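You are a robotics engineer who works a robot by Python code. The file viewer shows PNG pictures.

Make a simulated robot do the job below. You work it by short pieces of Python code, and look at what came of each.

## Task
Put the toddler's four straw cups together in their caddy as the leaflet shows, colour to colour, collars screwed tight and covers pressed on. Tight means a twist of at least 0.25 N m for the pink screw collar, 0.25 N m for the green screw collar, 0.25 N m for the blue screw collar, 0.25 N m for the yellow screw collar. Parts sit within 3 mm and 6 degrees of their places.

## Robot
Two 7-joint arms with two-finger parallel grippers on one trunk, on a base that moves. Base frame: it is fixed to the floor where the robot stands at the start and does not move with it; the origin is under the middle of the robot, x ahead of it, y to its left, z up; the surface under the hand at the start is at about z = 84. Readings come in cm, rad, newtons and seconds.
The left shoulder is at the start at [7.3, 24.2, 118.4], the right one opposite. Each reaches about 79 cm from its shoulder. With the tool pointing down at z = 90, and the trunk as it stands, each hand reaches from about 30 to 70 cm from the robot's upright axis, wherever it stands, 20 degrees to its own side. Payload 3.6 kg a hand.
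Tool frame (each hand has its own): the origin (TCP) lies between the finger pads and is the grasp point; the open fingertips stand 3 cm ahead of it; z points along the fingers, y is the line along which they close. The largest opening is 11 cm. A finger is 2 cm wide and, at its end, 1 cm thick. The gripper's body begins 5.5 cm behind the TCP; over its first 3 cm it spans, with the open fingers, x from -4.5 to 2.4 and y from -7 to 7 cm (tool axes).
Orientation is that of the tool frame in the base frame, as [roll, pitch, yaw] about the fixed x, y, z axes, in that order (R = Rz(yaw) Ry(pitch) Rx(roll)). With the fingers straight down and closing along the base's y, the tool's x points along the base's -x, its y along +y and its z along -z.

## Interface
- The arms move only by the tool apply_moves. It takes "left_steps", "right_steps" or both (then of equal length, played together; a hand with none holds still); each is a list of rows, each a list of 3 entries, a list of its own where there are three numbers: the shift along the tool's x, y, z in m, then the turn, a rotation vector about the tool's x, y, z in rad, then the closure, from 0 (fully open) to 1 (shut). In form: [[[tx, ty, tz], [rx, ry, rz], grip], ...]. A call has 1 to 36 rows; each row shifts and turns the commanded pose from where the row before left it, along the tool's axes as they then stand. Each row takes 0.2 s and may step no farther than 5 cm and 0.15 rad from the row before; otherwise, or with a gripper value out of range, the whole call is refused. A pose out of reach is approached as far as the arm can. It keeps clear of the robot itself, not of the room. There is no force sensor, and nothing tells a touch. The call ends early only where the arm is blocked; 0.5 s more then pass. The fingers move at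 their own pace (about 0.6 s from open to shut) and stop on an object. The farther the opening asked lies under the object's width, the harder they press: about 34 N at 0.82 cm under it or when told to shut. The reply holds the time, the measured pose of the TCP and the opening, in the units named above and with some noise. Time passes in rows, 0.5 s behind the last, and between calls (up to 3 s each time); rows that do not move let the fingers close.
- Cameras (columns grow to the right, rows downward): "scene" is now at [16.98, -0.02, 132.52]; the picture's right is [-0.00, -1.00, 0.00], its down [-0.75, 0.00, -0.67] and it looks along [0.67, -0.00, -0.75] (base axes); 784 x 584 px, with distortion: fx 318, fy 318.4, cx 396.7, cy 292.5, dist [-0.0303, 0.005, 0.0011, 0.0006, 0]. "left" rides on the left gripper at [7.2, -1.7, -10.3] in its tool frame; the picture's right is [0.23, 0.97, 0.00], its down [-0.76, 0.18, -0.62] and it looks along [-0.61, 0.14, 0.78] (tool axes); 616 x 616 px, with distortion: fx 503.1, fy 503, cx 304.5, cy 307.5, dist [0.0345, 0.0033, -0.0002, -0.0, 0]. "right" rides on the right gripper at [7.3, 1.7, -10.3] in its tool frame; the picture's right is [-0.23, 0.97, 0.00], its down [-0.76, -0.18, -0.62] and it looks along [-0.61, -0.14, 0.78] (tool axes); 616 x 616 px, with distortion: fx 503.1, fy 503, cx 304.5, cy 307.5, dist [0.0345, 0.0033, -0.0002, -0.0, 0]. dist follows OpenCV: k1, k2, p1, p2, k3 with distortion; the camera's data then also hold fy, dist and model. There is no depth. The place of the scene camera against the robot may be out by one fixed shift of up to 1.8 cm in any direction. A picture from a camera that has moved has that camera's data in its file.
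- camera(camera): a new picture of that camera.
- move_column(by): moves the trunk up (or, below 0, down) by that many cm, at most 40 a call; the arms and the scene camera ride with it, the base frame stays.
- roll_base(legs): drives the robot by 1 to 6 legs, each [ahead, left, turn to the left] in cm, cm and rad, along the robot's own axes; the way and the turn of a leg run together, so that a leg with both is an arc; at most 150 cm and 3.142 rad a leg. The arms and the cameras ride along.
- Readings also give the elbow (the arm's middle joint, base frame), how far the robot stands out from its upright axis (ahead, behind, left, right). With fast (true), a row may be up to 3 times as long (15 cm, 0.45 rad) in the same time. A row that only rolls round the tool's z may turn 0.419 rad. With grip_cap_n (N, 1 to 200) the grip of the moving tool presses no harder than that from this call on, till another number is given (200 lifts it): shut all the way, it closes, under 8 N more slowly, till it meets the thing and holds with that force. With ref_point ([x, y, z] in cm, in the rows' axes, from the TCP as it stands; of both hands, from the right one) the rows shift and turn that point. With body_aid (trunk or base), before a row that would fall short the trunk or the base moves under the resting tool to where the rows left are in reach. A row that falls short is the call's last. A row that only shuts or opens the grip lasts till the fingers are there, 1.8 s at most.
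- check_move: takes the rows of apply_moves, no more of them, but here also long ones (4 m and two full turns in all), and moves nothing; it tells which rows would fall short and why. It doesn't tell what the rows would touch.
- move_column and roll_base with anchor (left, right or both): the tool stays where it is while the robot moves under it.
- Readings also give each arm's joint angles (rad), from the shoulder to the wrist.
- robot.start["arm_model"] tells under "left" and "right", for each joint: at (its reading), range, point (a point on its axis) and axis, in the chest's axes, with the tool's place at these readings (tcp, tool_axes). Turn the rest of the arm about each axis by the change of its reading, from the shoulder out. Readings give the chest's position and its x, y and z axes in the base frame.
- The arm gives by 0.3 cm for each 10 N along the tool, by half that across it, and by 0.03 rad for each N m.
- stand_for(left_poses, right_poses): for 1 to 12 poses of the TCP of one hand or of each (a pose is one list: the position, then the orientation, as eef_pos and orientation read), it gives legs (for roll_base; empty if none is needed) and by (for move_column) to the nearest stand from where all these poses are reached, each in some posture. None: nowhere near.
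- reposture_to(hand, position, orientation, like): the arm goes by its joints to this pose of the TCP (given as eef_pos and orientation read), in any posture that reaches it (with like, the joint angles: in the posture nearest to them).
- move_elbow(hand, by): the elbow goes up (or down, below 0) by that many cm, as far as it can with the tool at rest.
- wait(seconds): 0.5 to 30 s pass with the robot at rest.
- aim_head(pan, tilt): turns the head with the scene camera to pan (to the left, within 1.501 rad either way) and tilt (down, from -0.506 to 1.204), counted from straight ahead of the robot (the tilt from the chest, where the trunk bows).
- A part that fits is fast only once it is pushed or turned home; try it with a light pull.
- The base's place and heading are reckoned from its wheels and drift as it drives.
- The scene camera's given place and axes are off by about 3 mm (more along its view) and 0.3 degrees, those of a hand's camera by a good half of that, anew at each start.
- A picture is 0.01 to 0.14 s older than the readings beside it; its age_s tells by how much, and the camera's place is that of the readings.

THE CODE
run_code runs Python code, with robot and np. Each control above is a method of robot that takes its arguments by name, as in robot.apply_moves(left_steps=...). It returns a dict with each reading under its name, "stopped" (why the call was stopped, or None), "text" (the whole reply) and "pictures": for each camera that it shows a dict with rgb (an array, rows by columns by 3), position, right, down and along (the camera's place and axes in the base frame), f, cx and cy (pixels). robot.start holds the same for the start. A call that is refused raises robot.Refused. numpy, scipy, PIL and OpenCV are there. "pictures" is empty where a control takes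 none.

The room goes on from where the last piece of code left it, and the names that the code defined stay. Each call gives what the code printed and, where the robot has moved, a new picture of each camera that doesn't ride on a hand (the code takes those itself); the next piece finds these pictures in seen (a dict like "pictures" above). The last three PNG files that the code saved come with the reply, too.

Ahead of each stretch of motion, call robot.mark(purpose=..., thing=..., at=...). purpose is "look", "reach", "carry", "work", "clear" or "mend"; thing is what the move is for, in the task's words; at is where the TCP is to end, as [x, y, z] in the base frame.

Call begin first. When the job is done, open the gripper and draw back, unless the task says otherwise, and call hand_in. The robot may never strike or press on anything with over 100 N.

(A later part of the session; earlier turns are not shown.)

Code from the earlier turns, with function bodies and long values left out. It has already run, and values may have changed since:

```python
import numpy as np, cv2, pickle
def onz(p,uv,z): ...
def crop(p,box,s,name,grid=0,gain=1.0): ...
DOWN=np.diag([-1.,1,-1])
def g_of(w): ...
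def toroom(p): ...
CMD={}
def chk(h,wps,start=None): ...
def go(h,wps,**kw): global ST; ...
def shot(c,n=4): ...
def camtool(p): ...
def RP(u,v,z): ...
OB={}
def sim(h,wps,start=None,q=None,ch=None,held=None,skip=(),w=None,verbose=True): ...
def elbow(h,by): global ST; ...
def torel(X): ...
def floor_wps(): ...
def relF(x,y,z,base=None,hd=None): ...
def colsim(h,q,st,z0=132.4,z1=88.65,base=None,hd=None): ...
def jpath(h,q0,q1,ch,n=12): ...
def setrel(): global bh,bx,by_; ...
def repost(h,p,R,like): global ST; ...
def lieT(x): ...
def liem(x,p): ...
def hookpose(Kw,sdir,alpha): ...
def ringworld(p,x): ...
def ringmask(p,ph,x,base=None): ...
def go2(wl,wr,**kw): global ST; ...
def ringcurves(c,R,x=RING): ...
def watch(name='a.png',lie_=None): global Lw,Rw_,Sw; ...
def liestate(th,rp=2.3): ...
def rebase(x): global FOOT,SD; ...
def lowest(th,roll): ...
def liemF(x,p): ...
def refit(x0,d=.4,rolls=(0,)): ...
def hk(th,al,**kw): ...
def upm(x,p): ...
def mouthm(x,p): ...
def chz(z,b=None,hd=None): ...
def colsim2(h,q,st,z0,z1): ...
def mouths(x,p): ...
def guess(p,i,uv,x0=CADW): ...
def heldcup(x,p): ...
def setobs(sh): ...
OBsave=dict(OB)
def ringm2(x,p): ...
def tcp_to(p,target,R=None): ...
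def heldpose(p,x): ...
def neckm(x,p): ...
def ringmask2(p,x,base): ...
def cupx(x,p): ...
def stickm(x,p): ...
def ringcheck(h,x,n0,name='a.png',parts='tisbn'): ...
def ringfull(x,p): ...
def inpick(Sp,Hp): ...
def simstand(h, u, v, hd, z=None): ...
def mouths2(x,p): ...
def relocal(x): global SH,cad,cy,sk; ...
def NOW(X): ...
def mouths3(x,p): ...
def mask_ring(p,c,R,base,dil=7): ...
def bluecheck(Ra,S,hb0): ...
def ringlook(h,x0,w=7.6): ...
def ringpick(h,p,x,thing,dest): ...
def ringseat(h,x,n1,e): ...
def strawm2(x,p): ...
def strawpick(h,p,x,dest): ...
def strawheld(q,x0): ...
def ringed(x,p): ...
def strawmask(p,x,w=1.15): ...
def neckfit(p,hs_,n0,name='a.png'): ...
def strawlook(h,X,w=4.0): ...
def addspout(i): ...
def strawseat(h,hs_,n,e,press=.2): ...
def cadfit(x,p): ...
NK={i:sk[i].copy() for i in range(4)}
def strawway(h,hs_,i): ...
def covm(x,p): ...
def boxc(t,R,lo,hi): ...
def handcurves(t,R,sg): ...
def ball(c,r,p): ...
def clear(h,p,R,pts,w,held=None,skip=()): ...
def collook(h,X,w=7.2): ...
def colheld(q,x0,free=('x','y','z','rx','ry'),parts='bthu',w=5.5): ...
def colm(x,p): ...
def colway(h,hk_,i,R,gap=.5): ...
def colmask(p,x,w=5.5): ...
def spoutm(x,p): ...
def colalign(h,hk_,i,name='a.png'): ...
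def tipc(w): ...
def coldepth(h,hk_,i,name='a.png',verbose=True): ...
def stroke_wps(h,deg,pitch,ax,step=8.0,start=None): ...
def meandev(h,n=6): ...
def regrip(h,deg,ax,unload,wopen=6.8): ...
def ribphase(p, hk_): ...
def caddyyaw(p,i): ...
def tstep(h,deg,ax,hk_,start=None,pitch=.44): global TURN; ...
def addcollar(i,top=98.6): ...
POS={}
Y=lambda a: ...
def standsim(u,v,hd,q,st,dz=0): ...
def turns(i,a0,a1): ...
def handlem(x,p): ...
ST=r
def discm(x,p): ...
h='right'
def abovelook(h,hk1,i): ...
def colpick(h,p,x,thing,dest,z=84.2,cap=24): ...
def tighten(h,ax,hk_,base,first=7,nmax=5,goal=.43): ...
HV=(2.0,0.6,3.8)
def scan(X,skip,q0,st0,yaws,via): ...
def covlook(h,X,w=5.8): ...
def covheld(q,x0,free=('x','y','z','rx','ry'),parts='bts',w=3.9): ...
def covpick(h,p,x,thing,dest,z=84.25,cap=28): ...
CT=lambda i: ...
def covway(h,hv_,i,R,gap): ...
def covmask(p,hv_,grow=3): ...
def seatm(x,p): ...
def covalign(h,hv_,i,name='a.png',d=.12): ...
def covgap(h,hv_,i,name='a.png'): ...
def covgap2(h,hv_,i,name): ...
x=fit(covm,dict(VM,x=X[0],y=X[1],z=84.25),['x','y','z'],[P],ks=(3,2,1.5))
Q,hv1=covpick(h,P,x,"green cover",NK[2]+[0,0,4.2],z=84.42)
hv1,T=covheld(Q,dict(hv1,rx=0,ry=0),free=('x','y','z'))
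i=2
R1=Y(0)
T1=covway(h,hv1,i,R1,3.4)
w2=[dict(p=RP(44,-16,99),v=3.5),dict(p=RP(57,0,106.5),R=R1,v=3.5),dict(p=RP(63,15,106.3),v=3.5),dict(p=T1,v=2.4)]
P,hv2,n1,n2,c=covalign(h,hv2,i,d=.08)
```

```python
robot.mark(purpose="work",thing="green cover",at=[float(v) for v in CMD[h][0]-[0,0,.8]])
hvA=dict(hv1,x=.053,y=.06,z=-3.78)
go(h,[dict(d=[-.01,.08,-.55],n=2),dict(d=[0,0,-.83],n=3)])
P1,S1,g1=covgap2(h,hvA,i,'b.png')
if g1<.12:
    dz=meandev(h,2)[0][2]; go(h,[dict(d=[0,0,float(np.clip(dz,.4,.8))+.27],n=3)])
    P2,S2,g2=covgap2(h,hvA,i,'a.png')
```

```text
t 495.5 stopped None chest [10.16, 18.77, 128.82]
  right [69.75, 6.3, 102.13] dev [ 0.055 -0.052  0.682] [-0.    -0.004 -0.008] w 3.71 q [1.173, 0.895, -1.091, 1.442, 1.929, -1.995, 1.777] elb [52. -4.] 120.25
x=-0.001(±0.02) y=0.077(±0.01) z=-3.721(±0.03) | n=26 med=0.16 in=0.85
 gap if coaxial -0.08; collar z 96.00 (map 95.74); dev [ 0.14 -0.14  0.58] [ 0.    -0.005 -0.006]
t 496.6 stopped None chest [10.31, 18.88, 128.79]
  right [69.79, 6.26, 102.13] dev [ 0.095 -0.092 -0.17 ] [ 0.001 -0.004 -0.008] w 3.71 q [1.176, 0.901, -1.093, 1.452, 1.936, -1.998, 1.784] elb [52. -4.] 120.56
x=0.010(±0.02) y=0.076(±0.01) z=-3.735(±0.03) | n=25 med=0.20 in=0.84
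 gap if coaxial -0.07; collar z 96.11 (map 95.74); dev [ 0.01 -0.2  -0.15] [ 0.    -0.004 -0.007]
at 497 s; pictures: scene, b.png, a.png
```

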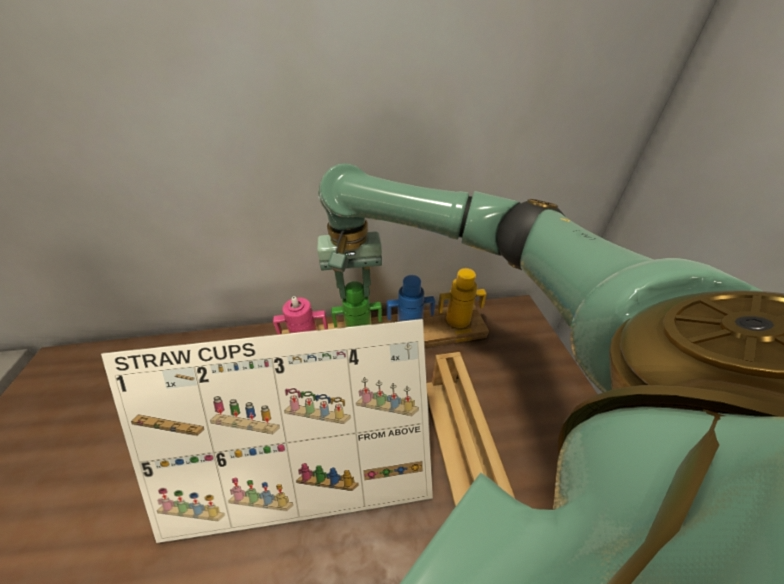

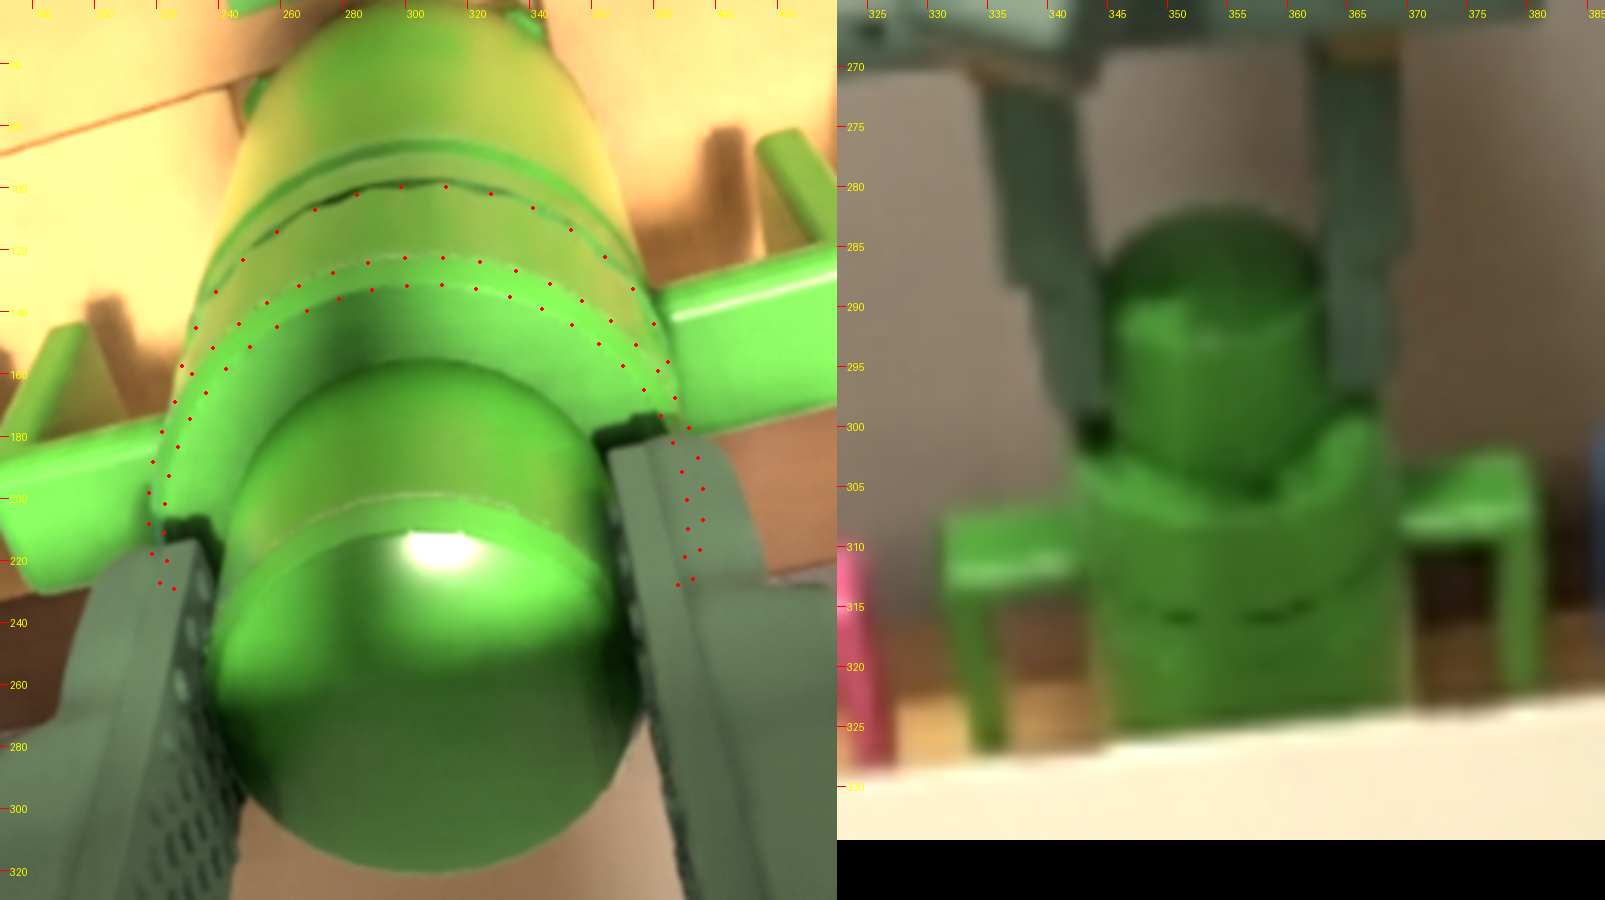

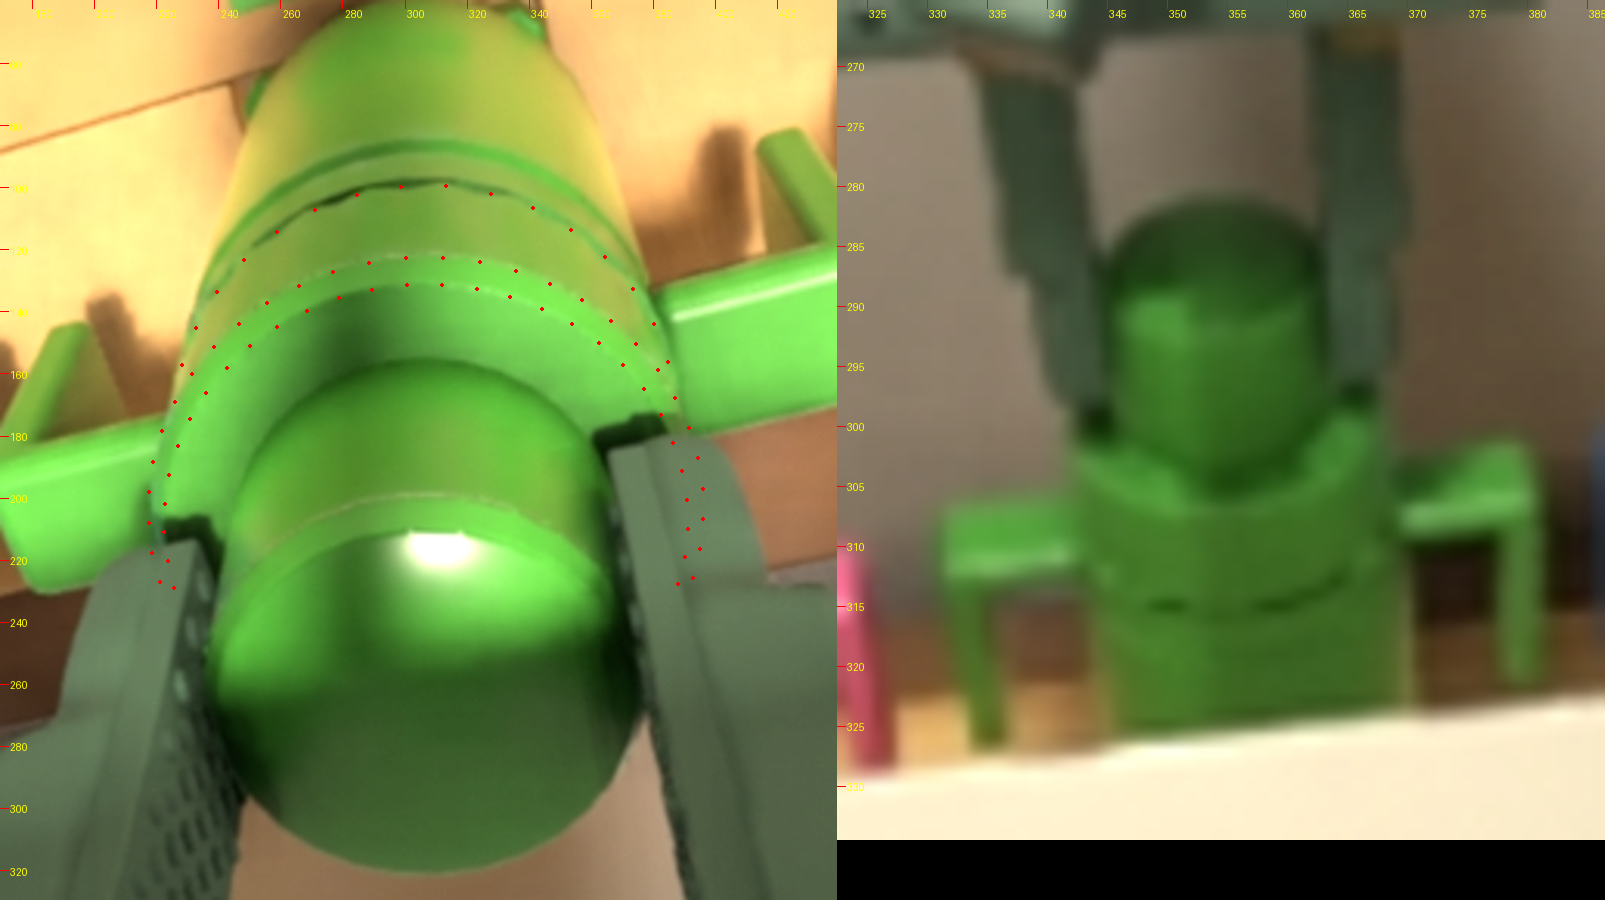

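```python
addcollar(2,101.2)
X=np.array([63.984,23.162,84.2]); POS['pcov']=X; print(toroom(X))
L=OB['leaf']; uvs=np.array([[*toroom(p),p[2]] for p in L]); print(len(L),uvs.min(0),uvs.max(0)); print(np.round(uvs[np.argsort(-uvs[:,0])[:5]],1))
st0=(CMD[h][0]+[0,0,4.2],CMD[h][1]); q0,_=sim(h,[dict(d=[0,0,4.2])],verbose=False)
for eb in (0,8,14):
    print('elbow',eb)
    scan(X,('pcover',),q0,st0,(-30,0,30,60,90,120,150,180),lambda ya:([dict(elbow=eb)] if eb else [])+[dict(p=X+[0,0,22],R=Y(ya))])
```

```text
[57.707 36.06 ]
4430 [33.459 11.59  84.3  ] [ 51.807  53.941 110.8  ]
[[51.8 44.8 84.5]
 [51.6 44.8 85.2]
 [51.5 20.3 84.5]
 [51.4 44.8 85.9]
 [51.3 20.3 85.2]]
elbow 0
-30 | err 0.0 lim 0.32  116 leaf:elbow=0.7 col3:body=2.0 cup3:body=2.7 | [57.7 36.1] 87.9 err 0.0 lim 0.55 q6min 1.66 q [ 1.08  0.43 -1.3   1.15  1.6  -1.66  2.36] elb [49.  9.] 114 leaf:elbow=-2.2 caddy:fing=1.0 cup3:body=1.9
0 | err 0.0 lim 0.77  115 leaf:elbow=-0.3 col3:body=1.6 cup3:body=2.2 | [57.7 36.1] 87.9 err 0.0 lim 0.82 q6min 1.71 q [ 1.04  0.42 -1.22  1.15  1.56 -1.71  1.84] elb [48.  9.] 113 leaf:elbow=-2.9 cup3:body=1.4 col3:body=1.5
30 | err 0.0 lim 0.70  114 leaf:elbow=-1.3 col3:body=1.5 cup3:body=2.1 | [57.7 36.1] 87.9 err 0.0 lim 0.80 q6min 1.76 q [ 1.    0.4  -1.13  1.15  1.52 -1.76  1.31] elb [48.  9.] 112 leaf:fore=-3.6 caddy:fing=0.9 cup3:body=1.3
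60 | err 0.0 lim 0.63  113 leaf:elbow=-2.2 col3:body=1.1 cup3:body=1.8 | [57.7 36.1] 87.9 err 0.0 lim 0.78 q6min 1.81 q [ 0.95  0.38 -1.05  1.15  1.48 -1.81  0.79] elb [47.  9.] 111 leaf:fore=-4.0 caddy:fing=0.3 cup3:body=0.9
90 | err 0.0 lim 0.55  112 leaf:fore=-3.3 col3:body=0.8 cup3:body=1.5 | [57.7 36.1] 87.9 err 0.0 lim 0.76 q6min 1.86 q [ 0.91  0.36 -0.95  1.15  1.43 -1.86  0.25] elb [46. 10.] 110 leaf:fore=-4.1 caddy:fing=0.1 cup3:body=0.5
120 | err 0.0 lim 0.46  110 leaf:fore=-4.1 col3:body=2.5 cup3:body=3.1 | [57.7 36.1] 87.9 err 0.0 lim 0.73 q6min 1.92 q [ 0.87  0.32 -0.85  1.15  1.37 -1.92 -0.28] elb [45. 10.] 109 leaf:fore=-4.2 caddy:fing=0.3 cup3:body=1.8
150 | err 0.0 lim 0.36  109 leaf:fore=-4.2 spout3:cam=3.0 caddy:fing=3.5 | [57.7 36.1] 87.9 err 0.0 lim 0.69 q6min 1.98 q [ 0.82  0.28 -0.75  1.15  1.31 -1.98 -0.82] elb [44. 10.] 108 leaf:fore=-4.2 col3:cam=-0.5 cup3:cam=0.1
180 | err 44.4 lim 0.00 145 spout3:cam=2.0 col3:cam=3.8 caddy:fing=4.4 | [57.7 36.1] 87.9 err 45.1 lim 0.00 q6min 0.03 q [ 2.13 -0.14 -2.57  1.82  2.86  0.1   3.  ] elb [41. 24.] 141 col3:cam=-1.4 cup3:cam=-0.7 spout3:cam=-0.6
elbow 8
-30 | err 0.0 lim 0.53  125 leaf:cam=1.6 col3:body=2.0 cup3:body=2.7 | [57.7 36.1] 87.9 err 0.0 lim 0.60 q6min 1.24 q [ 1.42  0.41 -1.96  1.15  1.92 -1.24  2.29] elb [51. 12.] 121 caddy:fing=1.0 cup3:body=1.9 col3:body=1.9
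0 | err 0.0 lim 0.68  123 leaf:cam=-0.3 col3:body=1.6 cup3:body=2.2 | [57.7 36.1] 87.9 err 0.0 lim 0.68 q6min 1.29 q [ 1.38  0.42 -1.88  1.15  1.87 -1.29  1.78] elb [51. 11.] 120 cup3:body=1.4 col3:body=1.5 leaf:cam=2.6
30 | err 0.0 lim 0.74  122 leaf:cam=-0.2 col3:body=1.5 cup3:body=2.1 | [57.7 36.1] 87.9 err 0.0 lim 0.76 q6min 1.34 q [ 1.34  0.43 -1.8   1.15  1.83 -1.34  1.27] elb [51. 11.] 119 caddy:fing=0.9 cup3:body=1.3 col3:body=1.4
60 | err 0.0 lim 0.76  121 col3:body=1.1 cup3:body=1.8 leaf:cam=2.0 | [57.7 36.1] 87.9 err 0.0 lim 0.84 q6min 1.39 q [ 1.3   0.44 -1.73  1.15  1.79 -1.39  0.76] elb [51. 10.] 118 caddy:fing=0.3 cup3:body=0.9 col3:body=0.9
90 | err 0.0 lim 0.78  120 col3:body=0.8 cup3:body=1.5 spout3:body=2.8 | [57.7 36.1] 87.9 err 0.0 lim 0.85 q6min 1.44 q [ 1.26  0.45 -1.65  1.15  1.76 -1.44  0.25] elb [50. 10.] 118 caddy:fing=0.1 cup3:body=0.5 col3:body=0.6
120 | err 0.0 lim 0.80  119 col3:body=2.5 cup3:body=3.1 leaf:body=3.2 | [57.7 36.1] 87.9 err 0.0 lim 0.85 q6min 1.49 q [ 1.22  0.45 -1.57  1.15  1.72 -1.49 -0.27] elb [50. 10.] 117 caddy:fing=0.3 leaf:elbow=0.7 cup3:body=1.8
150 | err 0.0 lim 0.82  118 spout3:cam=3.0 leaf:elbow=3.0 caddy:fing=3.5 | [57.7 36.1] 87.9 err 0.0 lim 0.85 q6min 1.53 q [ 1.18  0.45 -1.5   1.15  1.69 -1.53 -0.79] elb [50. 10.] 116 col3:cam=-0.5 leaf:elbow=-0.1 cup3:cam=0.1
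180 | err 44.4 lim 0.00 145 spout3:cam=2.0 col3:cam=3.8 caddy:fing=4.4 | [57.7 36.1] 87.9 err 45.1 lim 0.00 q6min 0.03 q [ 2.13 -0.14 -2.57  1.82  2.86  0.1   3.  ] elb [41. 24.] 141 col3:cam=-1.4 cup3:cam=-0.7 spout3:cam=-0.6
elbow 14
-30 | err 0.0 lim 0.13  130 leaf:cam=1.6 col3:body=2.0 cup3:body=2.7 | [57.7 36.1] 87.9 err 0.0 lim 0.13 q6min 0.93 q [ 1.63  0.27 -2.43  1.15  2.25 -0.93  2.12] elb [50. 16.] 126 caddy:fing=1.0 cup3:body=1.9 col3:body=1.9
0 | err 0.0 lim 0.24  129 leaf:cam=-0.3 col3:body=1.6 cup3:body=2.2 | [57.7 36.1] 87.9 err 0.0 lim 0.24 q6min 1.00 q [ 1.59  0.31 -2.33  1.15  2.16 -1.    1.65] elb [51. 15.] 125 cup3:body=1.4 col3:body=1.5 leaf:cam=2.6
30 | err 0.0 lim 0.34  128 leaf:cam=-0.2 col3:body=1.5 cup3:body=2.1 | [57.7 36.1] 87.9 err 0.0 lim 0.33 q6min 1.06 q [ 1.55  0.34 -2.23  1.15  2.08 -1.06  1.17] elb [51. 14.] 124 caddy:fing=0.9 cup3:body=1.3 col3:body=1.4
60 | err 0.0 lim 0.43  127 col3:body=1.1 cup3:body=1.8 leaf:cam=2.0 | [57.7 36.1] 87.9 err 0.0 lim 0.43 q6min 1.13 q [ 1.51  0.37 -2.14  1.15  2.02 -1.13  0.67] elb [51. 13.] 123 caddy:fing=0.3 cup3:body=0.9 col3:body=0.9
90 | err 0.0 lim 0.52  126 col3:body=0.8 cup3:body=1.5 spout3:body=2.8 | [57.7 36.1] 87.9 err 0.0 lim 0.52 q6min 1.18 q [ 1.46  0.39 -2.05  1.15  1.96 -1.18  0.18] elb [51. 12.] 122 caddy:fing=0.1 cup3:body=0.5 col3:body=0.6
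120 | err 0.0 lim 0.61  125 col3:body=2.5 cup3:body=3.1 leaf:body=3.2 | [57.7 36.1] 87.9 err 0.0 lim 0.60 q6min 1.24 q [ 1.42  0.41 -1.96  1.15  1.92 -1.24 -0.33] elb [51. 12.] 121 caddy:fing=0.3 cup3:body=1.8 col3:body=2.4
150 | err 0.0 lim 0.69  123 spout3:cam=3.0 caddy:fing=3.5 leaf:body=3.8 | [57.7 36.1] 87.9 err 0.0 lim 0.69 q6min 1.29 q [ 1.38  0.43 -1.88  1.15  1.87 -1.29 -0.83] elb [51. 11.] 120 col3:cam=-0.5 cup3:cam=0.1 caddy:fing=1.0
180 | err 44.4 lim 0.00 145 spout3:cam=2.0 col3:cam=3.8 caddy:fing=4.4 | [57.7 36.1] 87.9 err 45.1 lim 0.00 q6min 0.03 q [ 2.13 -0.14 -2.57  1.82  2.86  0.1   3.  ] elb [41. 24.] 141 col3:cam=-1.4 cup3:cam=-0.7 spout3:cam=-0.6
at 497 s; pictures: none, as the robot has not moved
```

```python
T1=covway(h,hv1,3,Y(-10),3.4)
wc=[dict(d=[0,0,-.4],n=2),dict(d=[0,0,.15],g=g_of(5.4),g0=g_of(5.4),n=2),dict(d=[0,0,4.6],n=2)]
w1=[dict(p=RP(62,31,106.3),R=Y(-24),g=g_of(5.2)),dict(p=RP(59.6,36.2,103),R=Y(-30)),dict(p=RP(59,36.3,98.5),v=3),dict(p=X+[0,0,9],v=3)]
w2=[dict(p=X+[0,0,3.75],g=g_of(5)),dict(d=[0,0,2],held=HV,skip=('pcover',),g=g_of(3.8)),dict(p=RP(57.8,36.3,95)),dict(p=RP(59.3,36,100)),dict(p=RP(61.5,35,105.2)),dict(p=T1,R=Y(-10)),dict(p=T1-[0,0,3.4],skip=('pcover','col3','spout3'))]
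_=sim(h,wc[2:]+[dict(elbow=10)]+w1+w2,w=5.4)
```

```text
[66.8 20.8] 106.9 err 0.0 lim 0.74 q6min 2.03 q [ 1.28  0.92 -1.11  1.48  2.07 -2.12  1.87] elb [52. -4.] 122 col2:fing=0.5 spout2:fing=1.9 cup2:fing=2.7
  elbow -> 132.4
[62. 31.] 106.3 err 0.0 lim 0.48 q6min 1.48 q [ 1.89  0.64 -2.09  1.43  2.26 -1.48  2.19] elb [53.  5.] 134 col2:fing=2.5 spout3:fing=3.1 spout2:fing=3.2
[59.6 36.2] 103.0 err 0.0 lim 0.47 q6min 1.40 q [ 1.81  0.48 -2.1   1.33  2.24 -1.4   2.33] elb [52. 10.] 132 spout3:fing=3.6 col3:fing=4.1 leaf:cam=4.4
[59.  36.3] 98.5 err 0.0 lim 0.46 q6min 1.31 q [ 1.73  0.45 -2.11  1.3   2.16 -1.31  2.31] elb [52. 11.] 130 leaf:cam=3.0 cup3:fing=4.3 spout3:body=4.6
[57.7 36.1] 93.2 err 0.0 lim 0.43 q6min 1.21 q [ 1.63  0.42 -2.13  1.28  2.07 -1.21  2.31] elb [52. 12.] 127 col3:body=2.0 cup3:body=2.7 pcover:fing=2.7
[57.7 36.1] 88.0 err 0.0 lim 0.43 q6min 1.13 q [ 1.51  0.37 -2.13  1.15  2.02 -1.13  2.25] elb [51. 13.] 123 pcover:fing=0.4 caddy:fing=1.0 cup3:body=1.9
[57.7 36.1] 90.0 err 0.0 lim 0.43 q6min 1.14 q [ 1.55  0.39 -2.13  1.21  2.03 -1.16  2.28] elb [52. 12.] 124 caddy:fing=1.5 cup3:body=1.9 col3:body=1.9
[57.8 36.3] 95.0 err 0.0 lim 0.43 q6min 1.18 q [ 1.67  0.43 -2.13  1.3   2.1  -1.24  2.33] elb [52. 11.] 128 caddy:held=1.9 col3:body=1.9 cup3:body=2.2
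[59.3 36. ] 100.0 err 0.0 lim 0.44 q6min 1.26 q [ 1.76  0.47 -2.11  1.32  2.19 -1.34  2.32] elb [52. 10.] 131 leaf:cam=2.8 cup3:held=3.4 col3:held=3.5
[61.5 35. ] 105.2 err 0.0 lim 0.46 q6min 1.37 q [ 1.85  0.51 -2.09  1.31  2.29 -1.46  2.28] elb [53.  9.] 133 col3:held=2.0 cup3:held=2.3 spout3:held=3.3
[66.8 32.7] 105.2 err 0.0 lim 0.50 q6min 1.48 q [ 1.77  0.54 -1.99  1.11  2.29 -1.55  1.79] elb [53.  8.] 131 spout3:held=0.8 col3:held=2.8 cup3:held=3.6
[66.8 32.7] 101.8 err 0.0 lim 0.57 q6min 1.49 q [ 1.7   0.53 -2.    1.08  2.24 -1.49  1.75] elb [53.  9.] 129 cup3:held=0.2 cup2:held=4.8
at 497 s; pictures: none, as the robot has not moved
```

```python
go(h,wc[:1])
robot.mark(purpose="clear",thing="green cover",at=[float(v) for v in CMD[h][0]+[0,0,4.75]])
go(h,wc[1:])
robot.mark(purpose="reach",thing="pink cover",at=[float(v) for v in X+[0,0,3.75]])
elbow(h,10)
qq,_=sim(h,w1+w2[:1],w=5.4); r=chk(h,w1+w2[:1])
if 'every row' in r['text'] and ST['right_elbow'][2]>129:
    go(h,w1); P,x=covlook(h,X,5.2)
    S=shot('scene'); crop(S,(200,200,500,370),5,'a.png',20,1.2)
```

```text
t 497.1 stopped None chest [10.3, 18.88, 128.8]
  right [69.77, 6.24, 102.09] dev [ 0.075 -0.112  0.19 ] [ 0.002 -0.003 -0.008] w 3.71 q [1.173, 0.897, -1.093, 1.445, 1.932, -1.995, 1.778] elb [52. -4.] 120.06
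t 498.5 stopped None chest [10.29, 18.9, 128.8]
  right [69.74, 6.2, 106.6] dev [ 0.045 -0.152 -0.05 ] [ 0.002 -0.003 -0.008] w 5.42 q [1.276, 0.922, -1.112, 1.478, 2.056, -2.108, 1.862] elb [52. -4.] 122.58
t 500.2 stopped None chest [10.24, 18.84, 129.15]
  right [69.79, 6.18, 106.6] dev [ 0.095 -0.172 -0.05 ] [ 0.002 -0.003 -0.006] w 5.42 q [1.845, 0.923, -1.993, 1.47, 2.189, -1.581, 1.62] elb [53. -3.] 132.13
[62. 31.] 106.3 err 0.0 lim 0.51 q6min 1.49 q [ 1.86  0.65 -2.05  1.43  2.24 -1.49  2.2 ] elb [53.  5.] 134 col2:fing=2.3 spout2:fing=3.0 spout3:fing=3.1
[59.6 36.2] 103.0 err 0.0 lim 0.50 q6min 1.42 q [ 1.79  0.48 -2.07  1.32  2.22 -1.42  2.34] elb [52. 10.] 132 spout3:fing=3.6 col3:fing=4.1 leaf:cam=4.4
[59.  36.3] 98.5 err 0.0 lim 0.49 q6min 1.33 q [ 1.7   0.46 -2.08  1.29  2.14 -1.33  2.32] elb [52. 11.] 129 leaf:cam=3.0 cup3:fing=4.3 spout3:body=4.6
[57.7 36.1] 93.2 err 0.0 lim 0.47 q6min 1.22 q [ 1.6   0.43 -2.1   1.27  2.05 -1.22  2.32] elb [52. 11.] 126 col3:body=2.0 cup3:body=2.7 pcover:fing=2.7
[57.7 36.1] 88.0 err 0.0 lim 0.47 q6min 1.15 q [ 1.48  0.37 -2.1   1.14  2.   -1.15  2.25] elb [51. 13.] 123 pcover:fing=0.4 caddy:fing=1.0 cup3:body=1.9
12 rows: every row is in reach
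t 502.6 stopped None chest [10.43, 18.86, 129.03]
  right [64.33, 23.07, 93.28] dev [ 0.346 -0.092  0.08 ] [-0.    -0.001 -0.012] w 5.26 q [1.609, 0.433, -2.098, 1.265, 2.056, -1.23, 2.32] elb [52. 11.] 126.29
x=63.698(±0.01) y=23.671(±0.01) z=84.462(±0.03) | n=70 med=0.18 in=0.91
in tool [0.865 0.028 8.752]
at 503 s; pictures: scene, b.png, a.png
```

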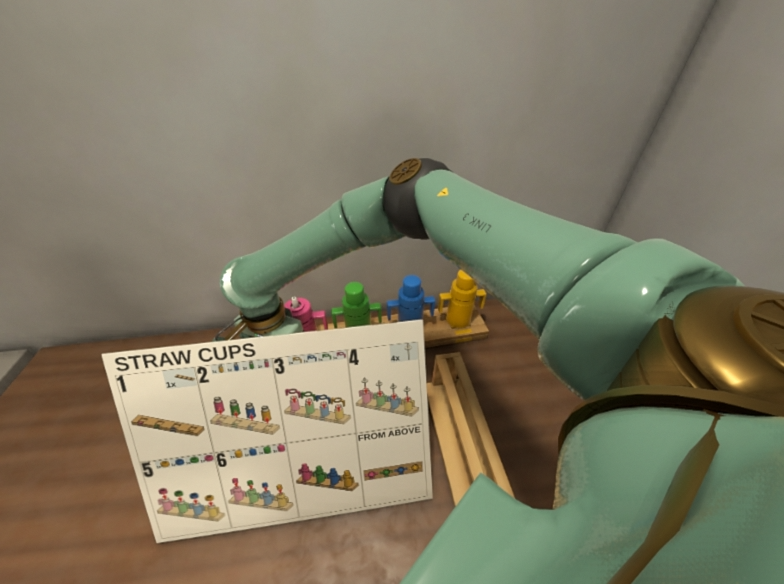

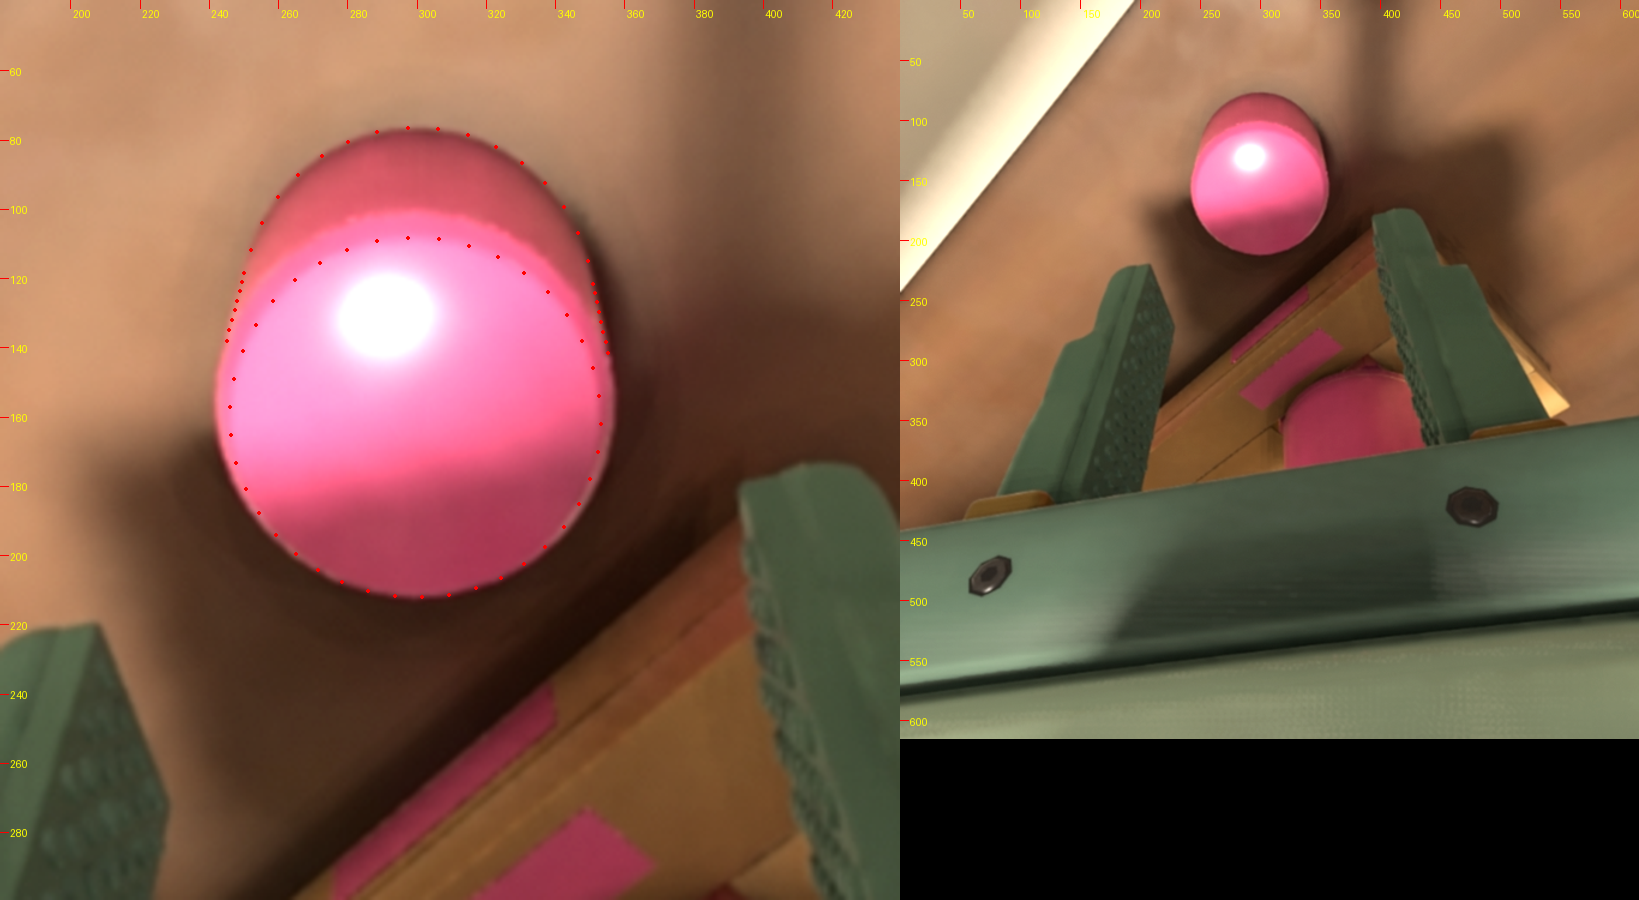

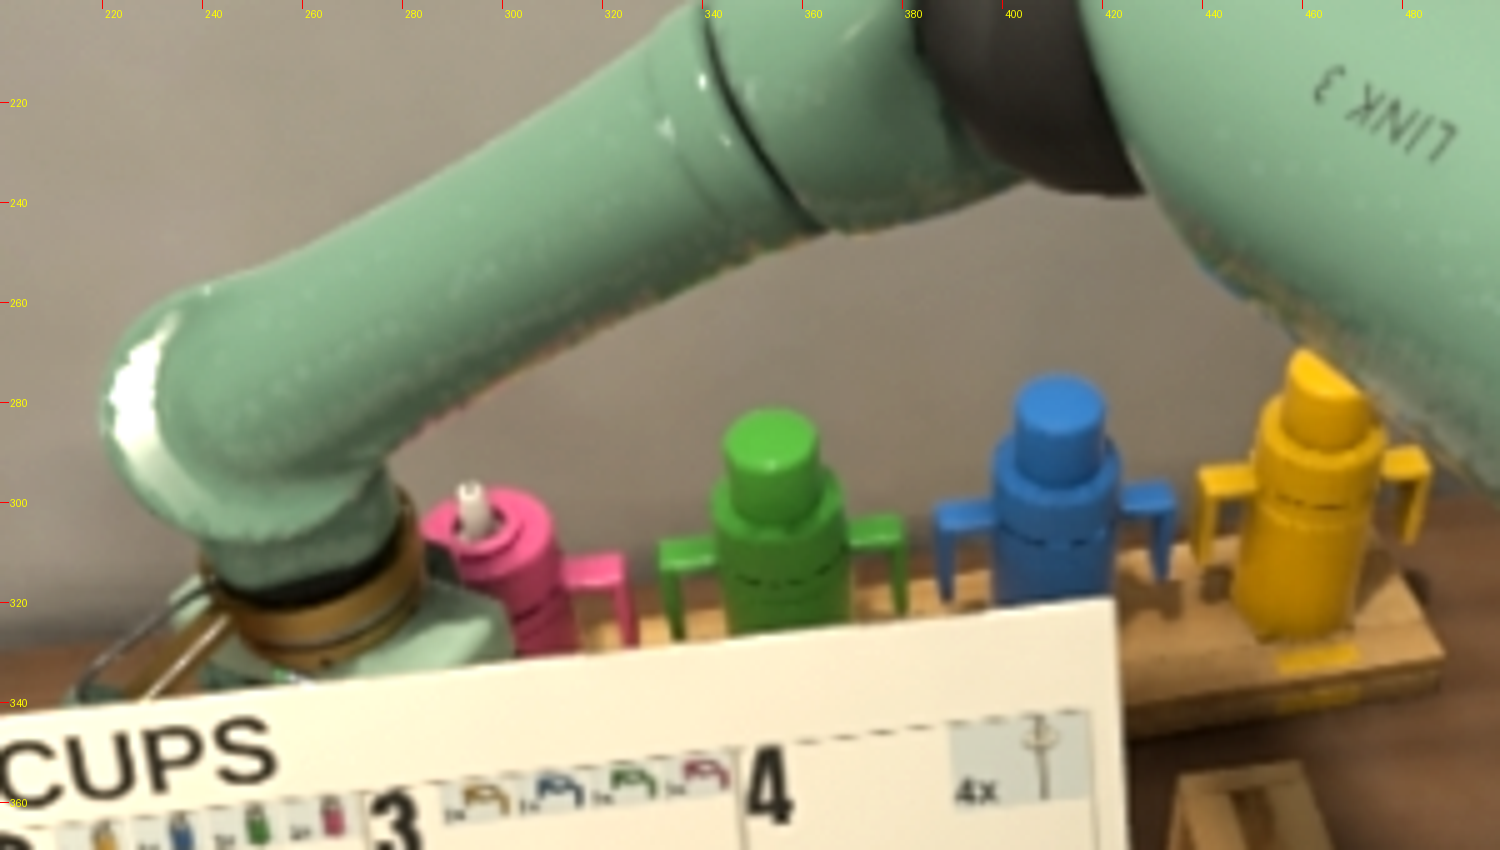

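```python
t,Rt=camtool(P); F=Rt@DOWN.T; c=np.array([x['x'],x['y'],84.42])
E=[F.T@(onz(P,uv,z)-c) for uv,z in (((392,190),84.42),((266,294),84.42))]; print(np.round(E,2))
d=(E[1]-E[0])[:2]; d/=np.linalg.norm(d); nrm=np.array([d[1],-d[0]]); nrm*=np.sign(nrm@E[0][:2])
cl=min((E[0][:2]-np.array([a,b]))@nrm for a in (-1,1) for b in (-3.5,3.5)); print('finger to caddy',cl)
Xc=np.array([x['x'],x['y'],88.05]); _=sim(h,[dict(p=Xc)],w=5,skip=('pcover',))
if cl>.5:
    Q,hv1=covpick(h,P,x,"pink cover",NK[3]+[0,0,4.2],z=84.42)
    OB.pop('pcover'); OBsave.pop('pcover')
    hv1,T=covheld(Q,dict(hv1,rx=0,ry=0),free=('x','y','z'))
```

```text
[[ 3.19  3.1  -0.  ]
 [ 7.13 -3.39 -0.  ]]
finger to caddy 1.6637253730125177
[57.3 36.5] 88.0 err 0.0 lim 0.46 q6min 1.15 q [ 1.49  0.37 -2.1   1.15  2.   -1.15  2.27] elb [51. 13.] 123 caddy:fing=1.5 col3:body=2.1 cup3:body=2.2
t 503.7 stopped None chest [10.43, 18.84, 129.03]
  right [63.73, 23.62, 88.03] dev [ 0.395 -0.105 -0.076] [-0.001  0.    -0.012] w 5.01 q [1.489, 0.375, -2.093, 1.155, 1.995, -1.155, 2.279] elb [51. 13.] 123.03
t 504.5 stopped None chest [10.42, 18.85, 129.03]
  right [63.71, 23.62, 88.07] dev [ 0.375 -0.105 -0.036] [-0.004 -0.008 -0.011] w 3.8 q [1.494, 0.374, -2.098, 1.164, 1.983, -1.154, 2.293] elb [51. 13.] 122.87
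t 505.4 stopped None chest [10.39, 18.82, 129.08]
  right [63.62, 23.59, 90.1] dev [ 0.285 -0.135 -0.006] [-0.    -0.002 -0.008] w 3.8 q [1.548, 0.389, -2.121, 1.213, 2.023, -1.166, 2.304] elb [51. 13.] 124.34
x=0.001(±0.01) y=0.058(±0.01) z=-3.708(±0.02) rx=-0.518(±0.28) ry=1.213(±0.17) | n=41 med=0.12 in=0.93
x=0.002(±0.01) y=0.066(±0.01) z=-3.674(±0.02) | n=33 med=0.18 in=0.94
at 505 s; pictures: scene, a.png
```

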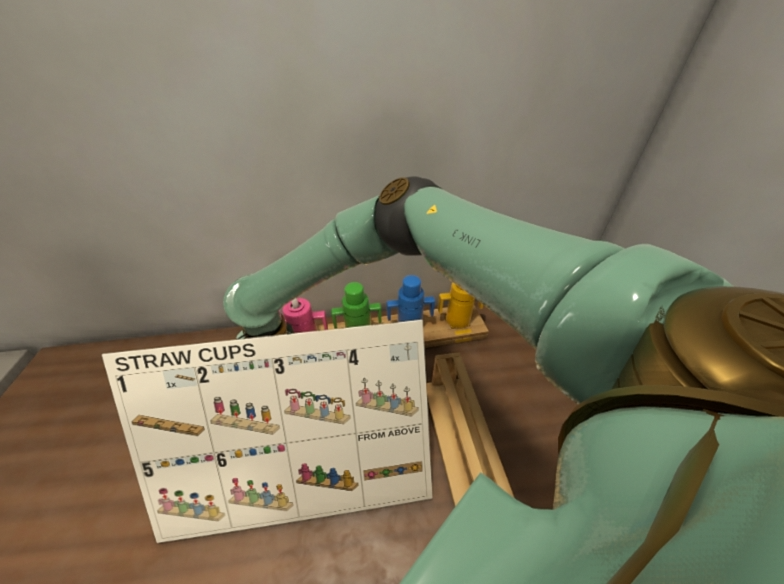

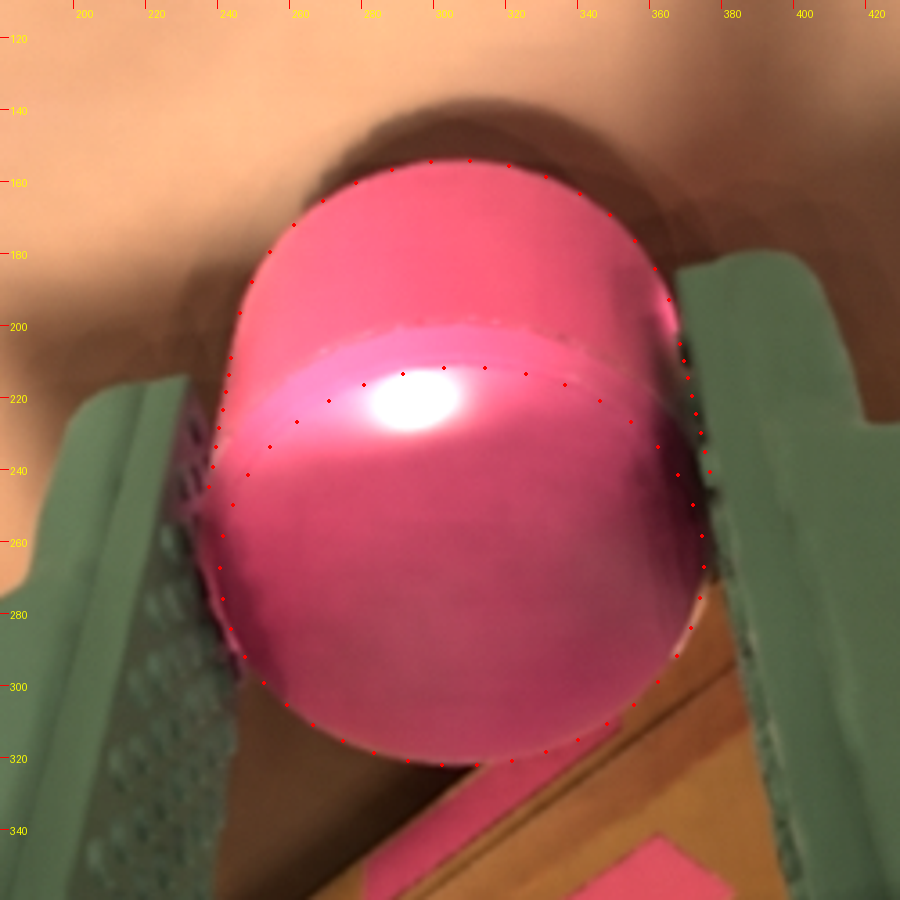

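```python
i=3; R1=Y(-12); NK[3][:2]=[72.03,18.02]; T1=covway(h,hv1,i,R1,3.4)-[.2,-.1,0]
w2=[dict(p=RP(57.4,36.5,95),v=3),dict(p=RP(59.1,36.2,100),v=3),dict(p=RP(61.5,35,105.3),R=Y(-25),v=3),dict(p=T1,R=R1,v=2.2)]
_=sim(h,w2,held=HV)
go(h,w2)
P,hv2,n1,n2,c=covalign(h,hv1,i,d=.15)
```

```text
[57.4 36.5] 95.0 err 0.0 lim 0.44 q6min 1.18 q [ 1.65  0.43 -2.11  1.31  2.08 -1.24  2.35] elb [52. 12.] 128 caddy:held=2.5 col3:body=2.6 leaf:cam=2.6
[59.1 36.2] 100.0 err 0.0 lim 0.46 q6min 1.27 q [ 1.74  0.47 -2.09  1.32  2.17 -1.34  2.33] elb [53. 10.] 130 leaf:cam=2.5 cup3:held=3.7 col3:held=3.8
[61.5 35. ] 105.3 err 0.0 lim 0.48 q6min 1.37 q [ 1.83  0.52 -2.06  1.31  2.27 -1.47  2.21] elb [53.  9.] 133 col3:held=2.1 cup3:held=2.4 spout3:held=3.3
[66.4 32.7] 105.1 err 0.0 lim 0.52 q6min 1.49 q [ 1.76  0.55 -1.99  1.13  2.28 -1.55  1.84] elb [53.  8.] 131 spout3:held=0.7 col3:held=2.7 cup3:held=3.5
t 507.8 stopped None chest [10.4, 18.84, 129.08]
  right [71.92, 17.82, 105.24] dev [ 0.119 -0.241  0.096] [-0.002 -0.003 -0.008] w 3.8 q [1.752, 0.559, -1.958, 1.131, 2.262, -1.569, 1.848] elb [53.  8.] 130.72
x=0.024(±0.01) y=0.056(±0.01) z=-3.754(±0.02) | n=39 med=0.30 in=0.85
x=71.889(±0.00) y=18.009(±0.01) | n=100 med=0.55 in=0.69
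x=71.826(±0.01) y=18.071(±0.01) z=96.128(±0.05) | n=101 med=0.39 in=0.87
 z fixed: collar top - cover bottom [-0.041  0.268 -3.521] tool [-0.16   0.229 -3.52 ]
 z free: collar top - cover bottom [-0.105  0.33  -3.133] tool [-0.242  0.26  -3.132]
at 508 s; pictures: scene, a.png
```

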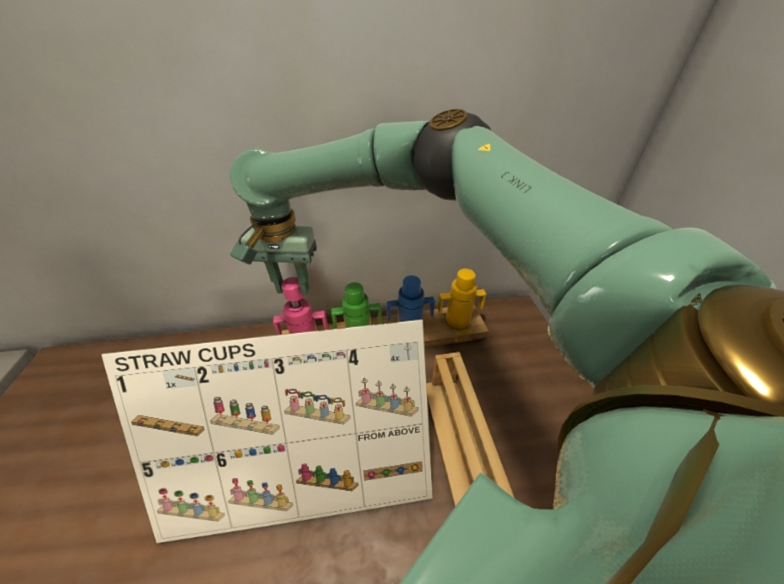

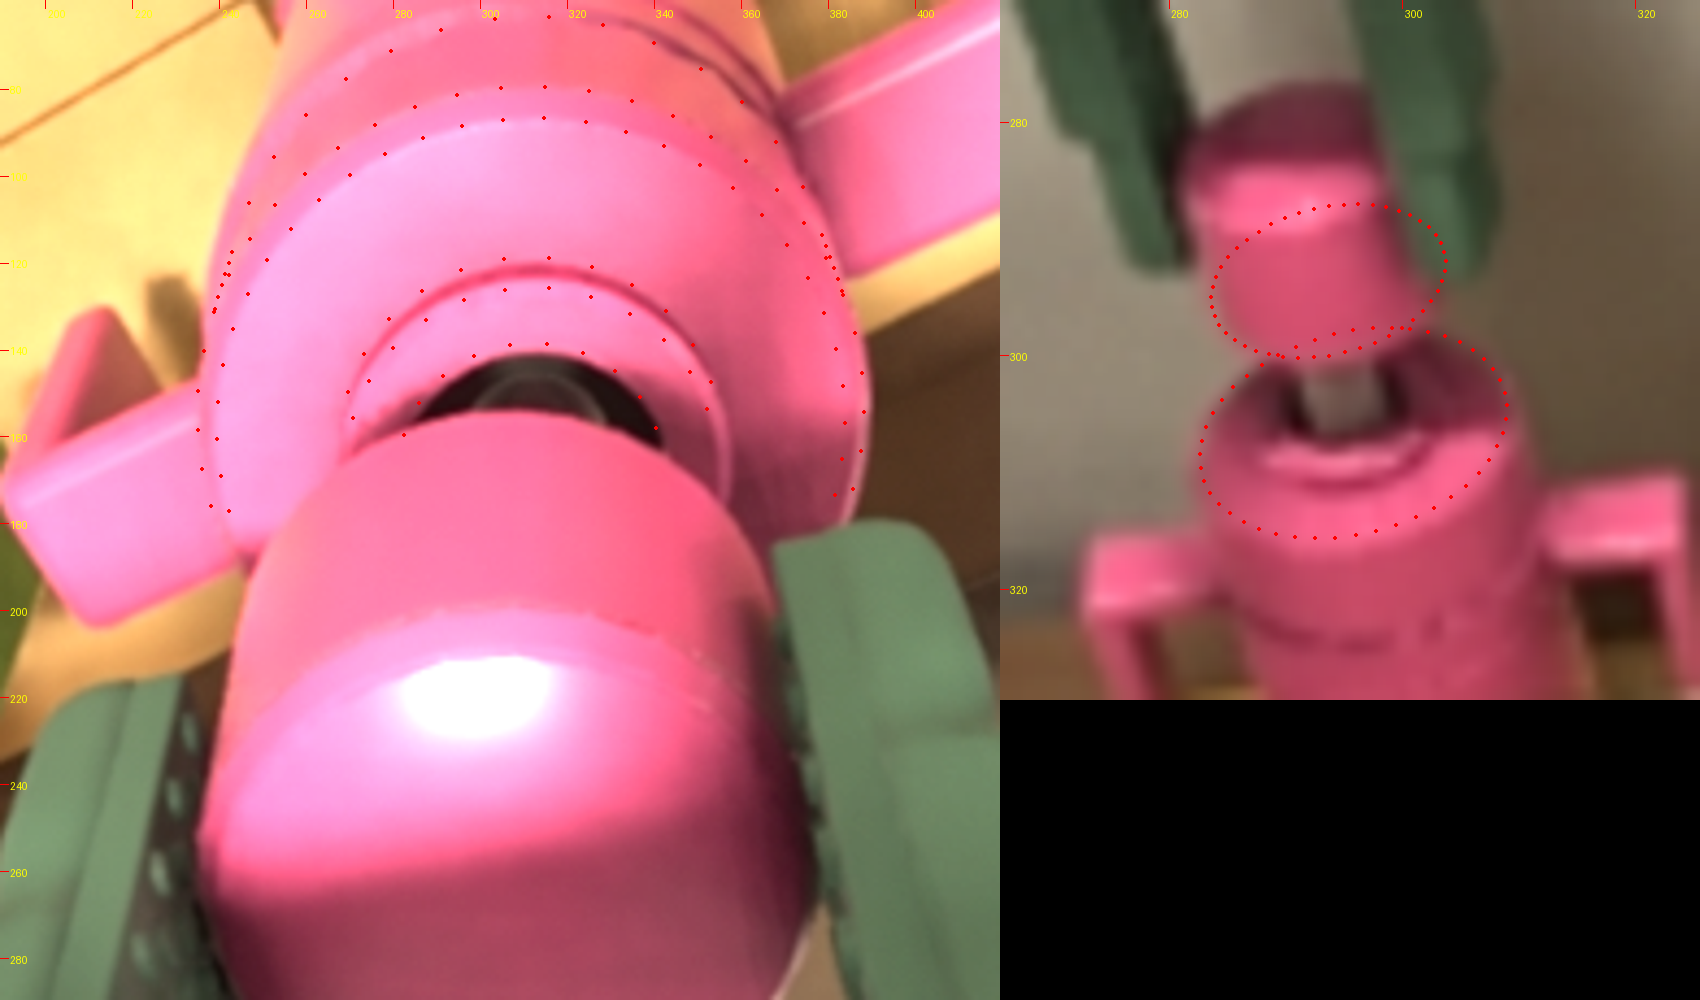

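```python
go(h,[dict(d=[-.09,.31,-.7],n=1),dict(d=[0,0,-1.6],n=2)])
NK[3][:]=[n2['x'],n2['y'],97.8]
P,hv2,n1,n2,c=covalign(h,hv2,i,d=.08); print(meandev(h,2))
```

```text
t 508.7 stopped None chest [10.43, 18.85, 129.08]
  right [72.03, 18.29, 102.89] dev [ 0.319 -0.081  0.046] [-0.002 -0.003 -0.008] w 3.8 q [1.703, 0.539, -1.955, 1.105, 2.225, -1.525, 1.833] elb [53.  9.] 129.43
x=0.027(±0.02) y=0.053(±0.01) z=-3.756(±0.02) | n=37 med=0.26 in=0.84
x=71.911(±0.00) y=18.051(±0.01) | n=66 med=0.37 in=0.86
x=71.935(±0.01) y=18.030(±0.01) z=95.882(±0.05) | n=67 med=0.26 in=0.88
 z fixed: collar top - cover bottom [-0.052 -0.092 -0.73 ] tool [-0.011 -0.105 -0.73 ]
 z free: collar top - cover bottom [-0.027 -0.113 -0.857] tool [ 0.019 -0.114 -0.858]
(array([ 0.195, -0.256, -0.019]), array([-0.002, -0.003, -0.008]), array([0., 0., 0.]))
at 509 s; pictures: scene, a.png
```

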